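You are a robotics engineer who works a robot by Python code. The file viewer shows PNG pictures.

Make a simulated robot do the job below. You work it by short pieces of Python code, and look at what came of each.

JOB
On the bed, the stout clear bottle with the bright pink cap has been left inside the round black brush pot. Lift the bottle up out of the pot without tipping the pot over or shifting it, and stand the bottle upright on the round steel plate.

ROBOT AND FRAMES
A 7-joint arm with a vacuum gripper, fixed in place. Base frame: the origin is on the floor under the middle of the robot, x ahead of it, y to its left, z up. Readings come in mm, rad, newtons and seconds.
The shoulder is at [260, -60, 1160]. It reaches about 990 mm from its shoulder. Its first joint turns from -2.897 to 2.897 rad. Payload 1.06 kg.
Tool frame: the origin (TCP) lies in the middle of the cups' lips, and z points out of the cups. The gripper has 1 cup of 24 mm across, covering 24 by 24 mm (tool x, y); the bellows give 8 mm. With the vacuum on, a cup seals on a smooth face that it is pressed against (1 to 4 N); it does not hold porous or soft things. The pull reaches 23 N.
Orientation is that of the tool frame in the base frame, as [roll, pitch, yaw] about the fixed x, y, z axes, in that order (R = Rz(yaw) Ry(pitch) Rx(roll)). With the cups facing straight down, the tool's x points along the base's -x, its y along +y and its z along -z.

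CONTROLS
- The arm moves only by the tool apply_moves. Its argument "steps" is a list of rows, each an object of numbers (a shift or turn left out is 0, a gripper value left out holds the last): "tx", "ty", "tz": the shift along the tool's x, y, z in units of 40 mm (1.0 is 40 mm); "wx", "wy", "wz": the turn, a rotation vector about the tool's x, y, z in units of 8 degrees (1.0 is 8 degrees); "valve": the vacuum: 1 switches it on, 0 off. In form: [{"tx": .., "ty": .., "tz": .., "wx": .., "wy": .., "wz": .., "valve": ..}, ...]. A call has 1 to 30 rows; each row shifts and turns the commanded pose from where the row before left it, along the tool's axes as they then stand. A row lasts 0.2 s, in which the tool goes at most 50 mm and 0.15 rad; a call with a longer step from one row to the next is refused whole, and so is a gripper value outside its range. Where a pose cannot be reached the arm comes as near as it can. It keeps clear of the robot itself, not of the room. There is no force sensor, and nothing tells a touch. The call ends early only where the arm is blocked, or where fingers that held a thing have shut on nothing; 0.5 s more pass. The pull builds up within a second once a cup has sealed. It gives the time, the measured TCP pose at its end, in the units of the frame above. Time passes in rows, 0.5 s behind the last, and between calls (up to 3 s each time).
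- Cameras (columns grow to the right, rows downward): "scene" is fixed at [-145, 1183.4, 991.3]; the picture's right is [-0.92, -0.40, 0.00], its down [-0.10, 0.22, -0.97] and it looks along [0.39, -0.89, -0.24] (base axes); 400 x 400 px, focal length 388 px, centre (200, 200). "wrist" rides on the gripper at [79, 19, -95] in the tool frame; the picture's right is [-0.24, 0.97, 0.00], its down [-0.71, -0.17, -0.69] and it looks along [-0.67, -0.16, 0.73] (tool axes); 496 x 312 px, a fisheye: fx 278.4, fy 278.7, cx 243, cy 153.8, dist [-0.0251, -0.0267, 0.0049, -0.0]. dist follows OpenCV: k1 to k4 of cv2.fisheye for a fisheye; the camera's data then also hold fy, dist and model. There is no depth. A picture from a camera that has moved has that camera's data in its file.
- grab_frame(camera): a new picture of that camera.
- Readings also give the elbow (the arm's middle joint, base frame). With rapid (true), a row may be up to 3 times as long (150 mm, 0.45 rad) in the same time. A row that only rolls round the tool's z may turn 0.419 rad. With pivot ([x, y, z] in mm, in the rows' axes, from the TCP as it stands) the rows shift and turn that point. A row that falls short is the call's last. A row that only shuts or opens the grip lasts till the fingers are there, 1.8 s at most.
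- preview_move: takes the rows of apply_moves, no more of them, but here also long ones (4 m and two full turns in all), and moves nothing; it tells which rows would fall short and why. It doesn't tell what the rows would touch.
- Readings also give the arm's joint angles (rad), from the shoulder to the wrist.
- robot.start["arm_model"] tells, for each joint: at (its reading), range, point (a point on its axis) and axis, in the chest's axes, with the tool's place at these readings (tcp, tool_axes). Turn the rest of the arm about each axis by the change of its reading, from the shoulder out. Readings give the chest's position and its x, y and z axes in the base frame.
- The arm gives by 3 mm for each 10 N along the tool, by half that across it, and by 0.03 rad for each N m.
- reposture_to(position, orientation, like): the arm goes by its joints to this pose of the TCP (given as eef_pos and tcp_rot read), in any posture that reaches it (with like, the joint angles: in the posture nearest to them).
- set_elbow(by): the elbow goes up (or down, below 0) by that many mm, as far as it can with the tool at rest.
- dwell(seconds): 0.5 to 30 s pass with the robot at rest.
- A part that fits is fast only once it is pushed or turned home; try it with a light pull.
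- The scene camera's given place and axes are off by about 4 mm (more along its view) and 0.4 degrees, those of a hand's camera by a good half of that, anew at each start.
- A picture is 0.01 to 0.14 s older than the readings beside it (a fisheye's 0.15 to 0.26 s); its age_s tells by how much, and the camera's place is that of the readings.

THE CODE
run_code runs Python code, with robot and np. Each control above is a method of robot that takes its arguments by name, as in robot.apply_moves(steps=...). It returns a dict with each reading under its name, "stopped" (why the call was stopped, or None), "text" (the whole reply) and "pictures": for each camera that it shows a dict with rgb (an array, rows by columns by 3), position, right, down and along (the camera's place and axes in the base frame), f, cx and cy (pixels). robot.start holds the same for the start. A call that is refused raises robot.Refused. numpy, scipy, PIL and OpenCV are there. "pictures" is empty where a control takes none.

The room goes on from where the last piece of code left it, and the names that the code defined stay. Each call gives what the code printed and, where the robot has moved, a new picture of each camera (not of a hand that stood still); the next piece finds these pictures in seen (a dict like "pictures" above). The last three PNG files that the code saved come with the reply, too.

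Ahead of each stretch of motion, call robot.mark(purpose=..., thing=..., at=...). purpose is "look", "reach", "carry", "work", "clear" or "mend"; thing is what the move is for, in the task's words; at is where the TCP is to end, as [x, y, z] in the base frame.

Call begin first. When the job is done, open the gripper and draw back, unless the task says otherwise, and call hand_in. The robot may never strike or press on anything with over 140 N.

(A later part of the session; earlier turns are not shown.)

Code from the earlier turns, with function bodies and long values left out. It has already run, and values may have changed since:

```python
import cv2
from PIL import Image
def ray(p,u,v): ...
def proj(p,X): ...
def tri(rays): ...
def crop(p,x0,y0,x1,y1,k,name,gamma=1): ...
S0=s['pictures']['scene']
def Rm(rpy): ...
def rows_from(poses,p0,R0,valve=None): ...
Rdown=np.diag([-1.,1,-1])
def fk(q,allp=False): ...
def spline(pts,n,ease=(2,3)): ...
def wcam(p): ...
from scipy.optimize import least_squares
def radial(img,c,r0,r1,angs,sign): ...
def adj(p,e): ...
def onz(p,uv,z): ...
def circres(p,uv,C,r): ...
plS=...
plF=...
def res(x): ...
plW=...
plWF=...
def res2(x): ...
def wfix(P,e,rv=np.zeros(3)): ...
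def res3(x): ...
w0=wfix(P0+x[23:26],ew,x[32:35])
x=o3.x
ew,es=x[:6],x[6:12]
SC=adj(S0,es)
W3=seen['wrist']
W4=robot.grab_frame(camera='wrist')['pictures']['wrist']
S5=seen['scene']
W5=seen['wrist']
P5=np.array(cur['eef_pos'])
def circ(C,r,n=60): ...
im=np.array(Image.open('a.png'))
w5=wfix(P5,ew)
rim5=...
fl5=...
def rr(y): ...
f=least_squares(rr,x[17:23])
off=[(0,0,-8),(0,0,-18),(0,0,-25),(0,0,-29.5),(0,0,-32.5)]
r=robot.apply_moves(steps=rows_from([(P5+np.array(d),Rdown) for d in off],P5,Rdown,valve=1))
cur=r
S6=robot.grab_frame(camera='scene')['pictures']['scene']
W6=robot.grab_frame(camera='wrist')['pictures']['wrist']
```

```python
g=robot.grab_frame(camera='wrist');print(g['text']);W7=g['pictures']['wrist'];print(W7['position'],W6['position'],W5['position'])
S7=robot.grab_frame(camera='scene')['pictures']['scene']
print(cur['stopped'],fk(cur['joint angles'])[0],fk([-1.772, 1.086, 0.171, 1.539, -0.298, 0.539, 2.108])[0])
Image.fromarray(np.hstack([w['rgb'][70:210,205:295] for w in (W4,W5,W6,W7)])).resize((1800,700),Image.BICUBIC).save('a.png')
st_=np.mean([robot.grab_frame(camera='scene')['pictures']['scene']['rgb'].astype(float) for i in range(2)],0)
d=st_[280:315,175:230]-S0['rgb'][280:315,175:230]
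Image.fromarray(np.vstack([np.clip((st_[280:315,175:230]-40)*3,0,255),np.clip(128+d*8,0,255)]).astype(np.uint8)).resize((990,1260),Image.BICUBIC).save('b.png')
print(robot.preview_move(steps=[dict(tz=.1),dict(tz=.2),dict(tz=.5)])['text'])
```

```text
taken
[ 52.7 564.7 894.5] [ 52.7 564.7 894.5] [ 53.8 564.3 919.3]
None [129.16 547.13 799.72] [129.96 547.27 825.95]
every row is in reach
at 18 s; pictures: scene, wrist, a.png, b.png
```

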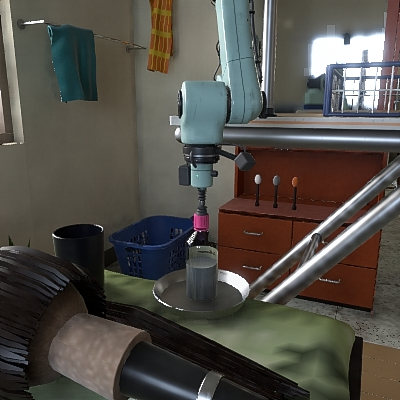

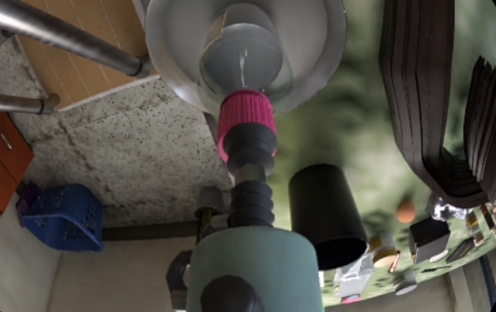

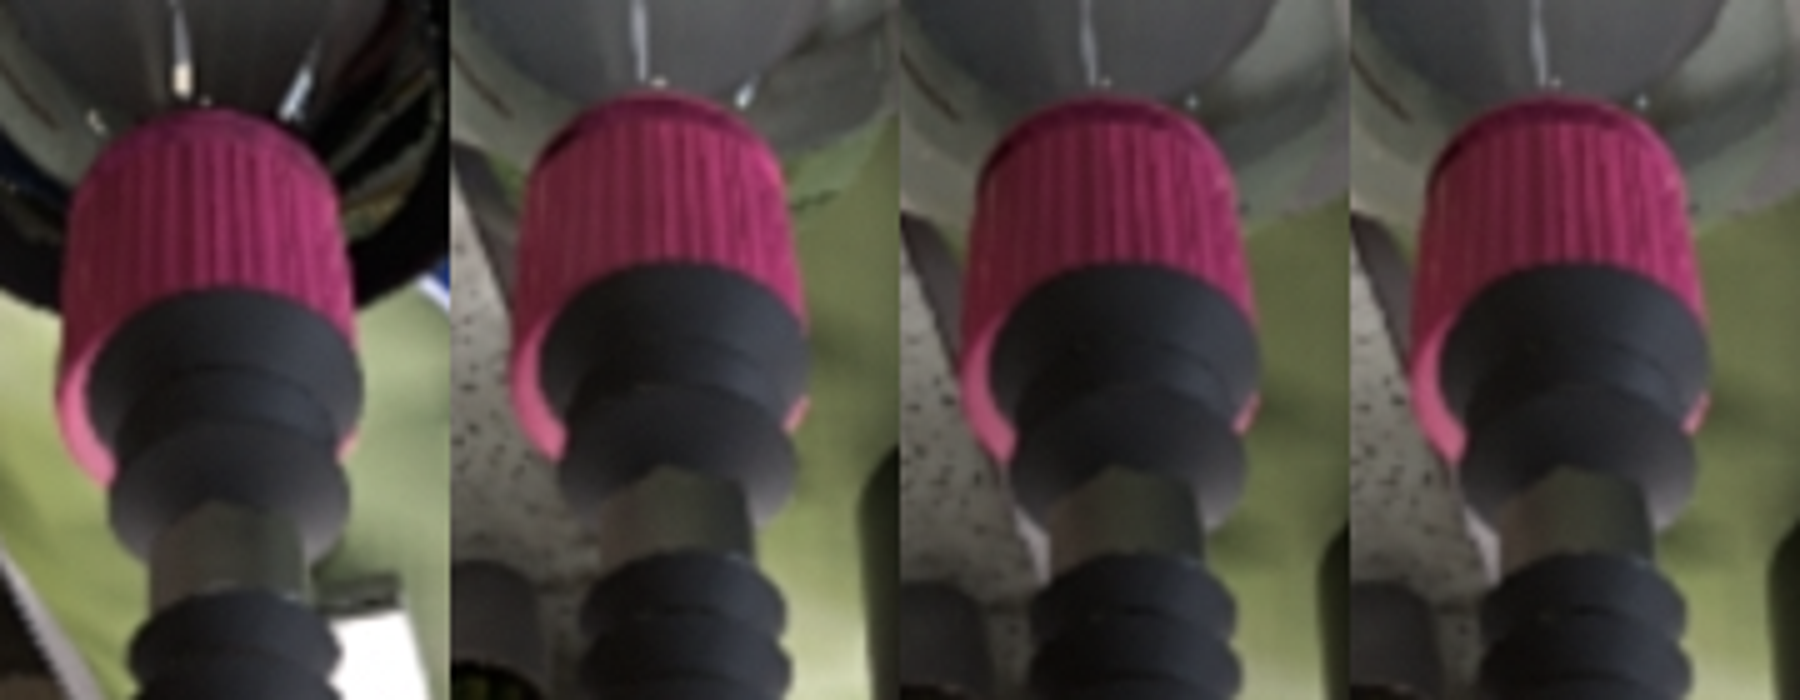

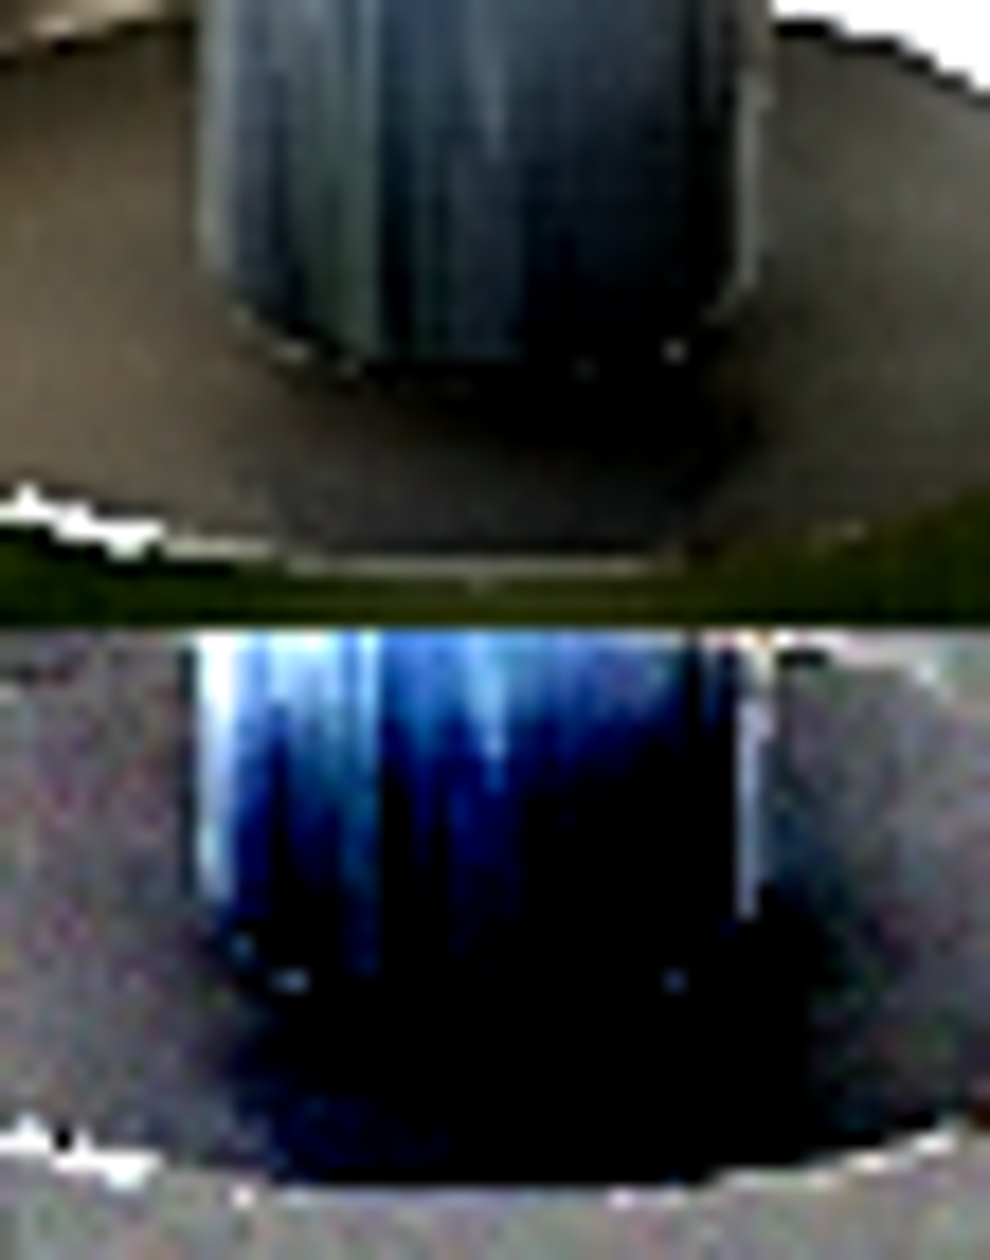

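```python
ups=[3.5,0,0,0,5,12,28,35,20]
rows=[dict(tz=-u/40,valve=0) for u in ups]
print(robot.preview_move(steps=rows)['text'])
robot.mark(purpose="clear",thing="clear bottle with the bright pink cap",at=[131,546,896])
r=robot.apply_moves(steps=rows);print(r['text']);cur=r
S8=robot.grab_frame(camera='scene')['pictures']['scene']
Image.fromarray(np.vstack([S0['rgb'][170:330,30:270],S8['rgb'][170:330,30:270]])).resize((960,1280),Image.BICUBIC).save('a.png')
```

```text
every row is in reach
clock: 20.5
eef_pos: [133.0, 546.7, 893.9]
tcp_rot: [3.138, -0.003, -3.14]
joint angles: [-1.765, 0.953, 0.182, 1.583, -0.255, 0.625, 2.077]
elbow: [183.6, 291.4, 1367.5]
joints allow a turn about the tool's z of: [0.698, -5.76]
chest position: [260.1, 2.0, 1158.9]
chest axes: [[1.0, 0.0, -0.0006], [0.0, 1.0, -0.001], [0.0006, 0.001, 1.0]]
at 20 s; pictures: scene, wrist, a.png
```

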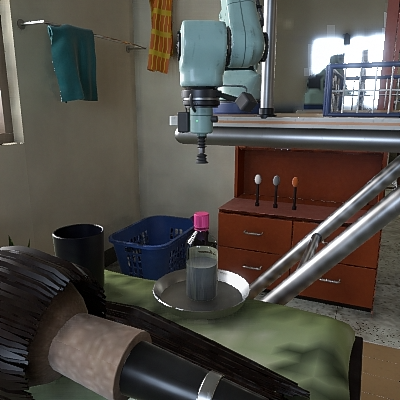

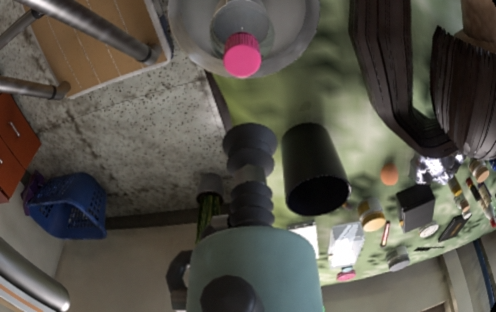

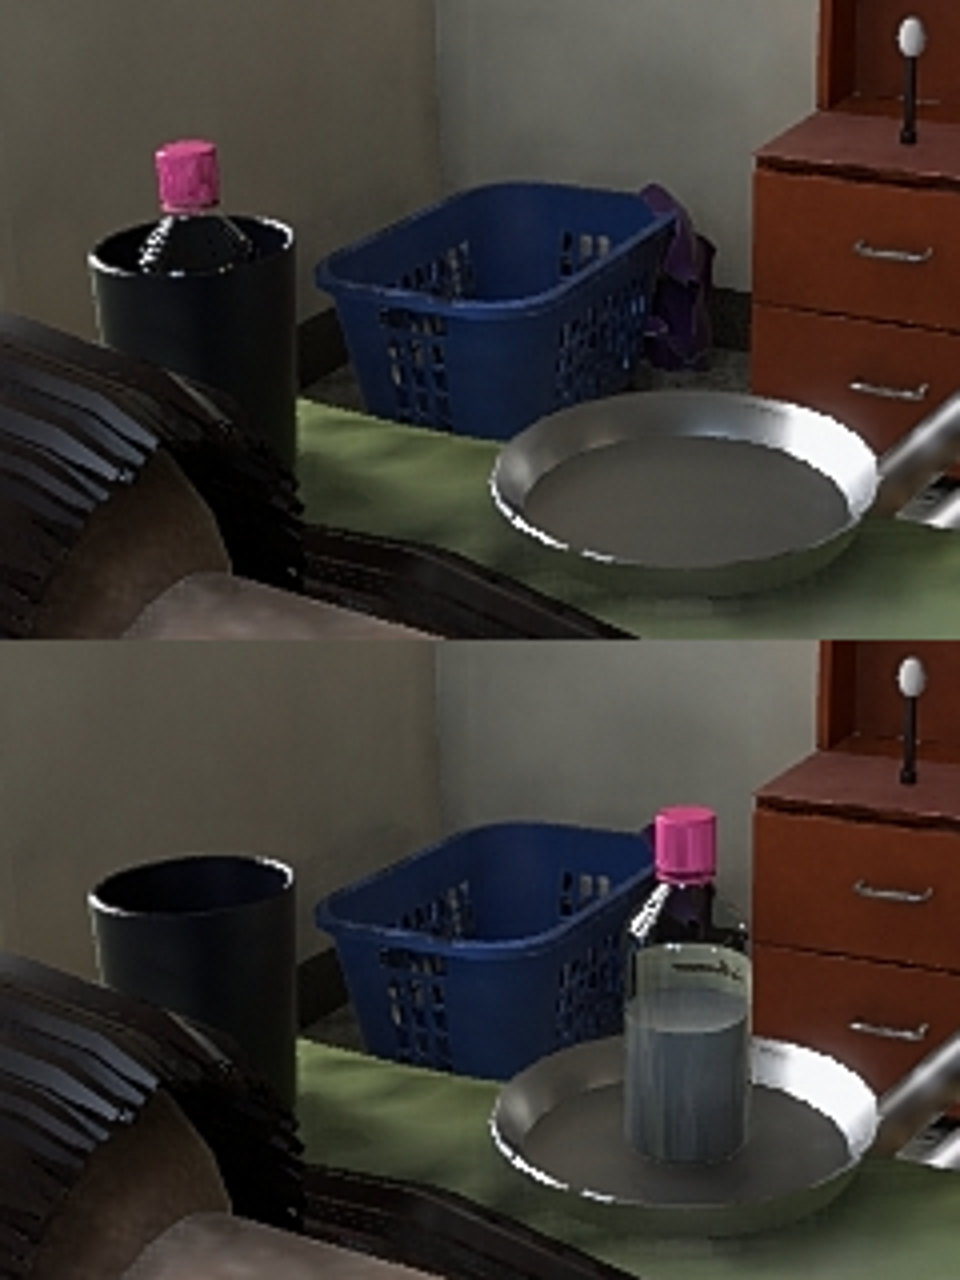

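Request:
hand_in()

```text
Handed in.
```

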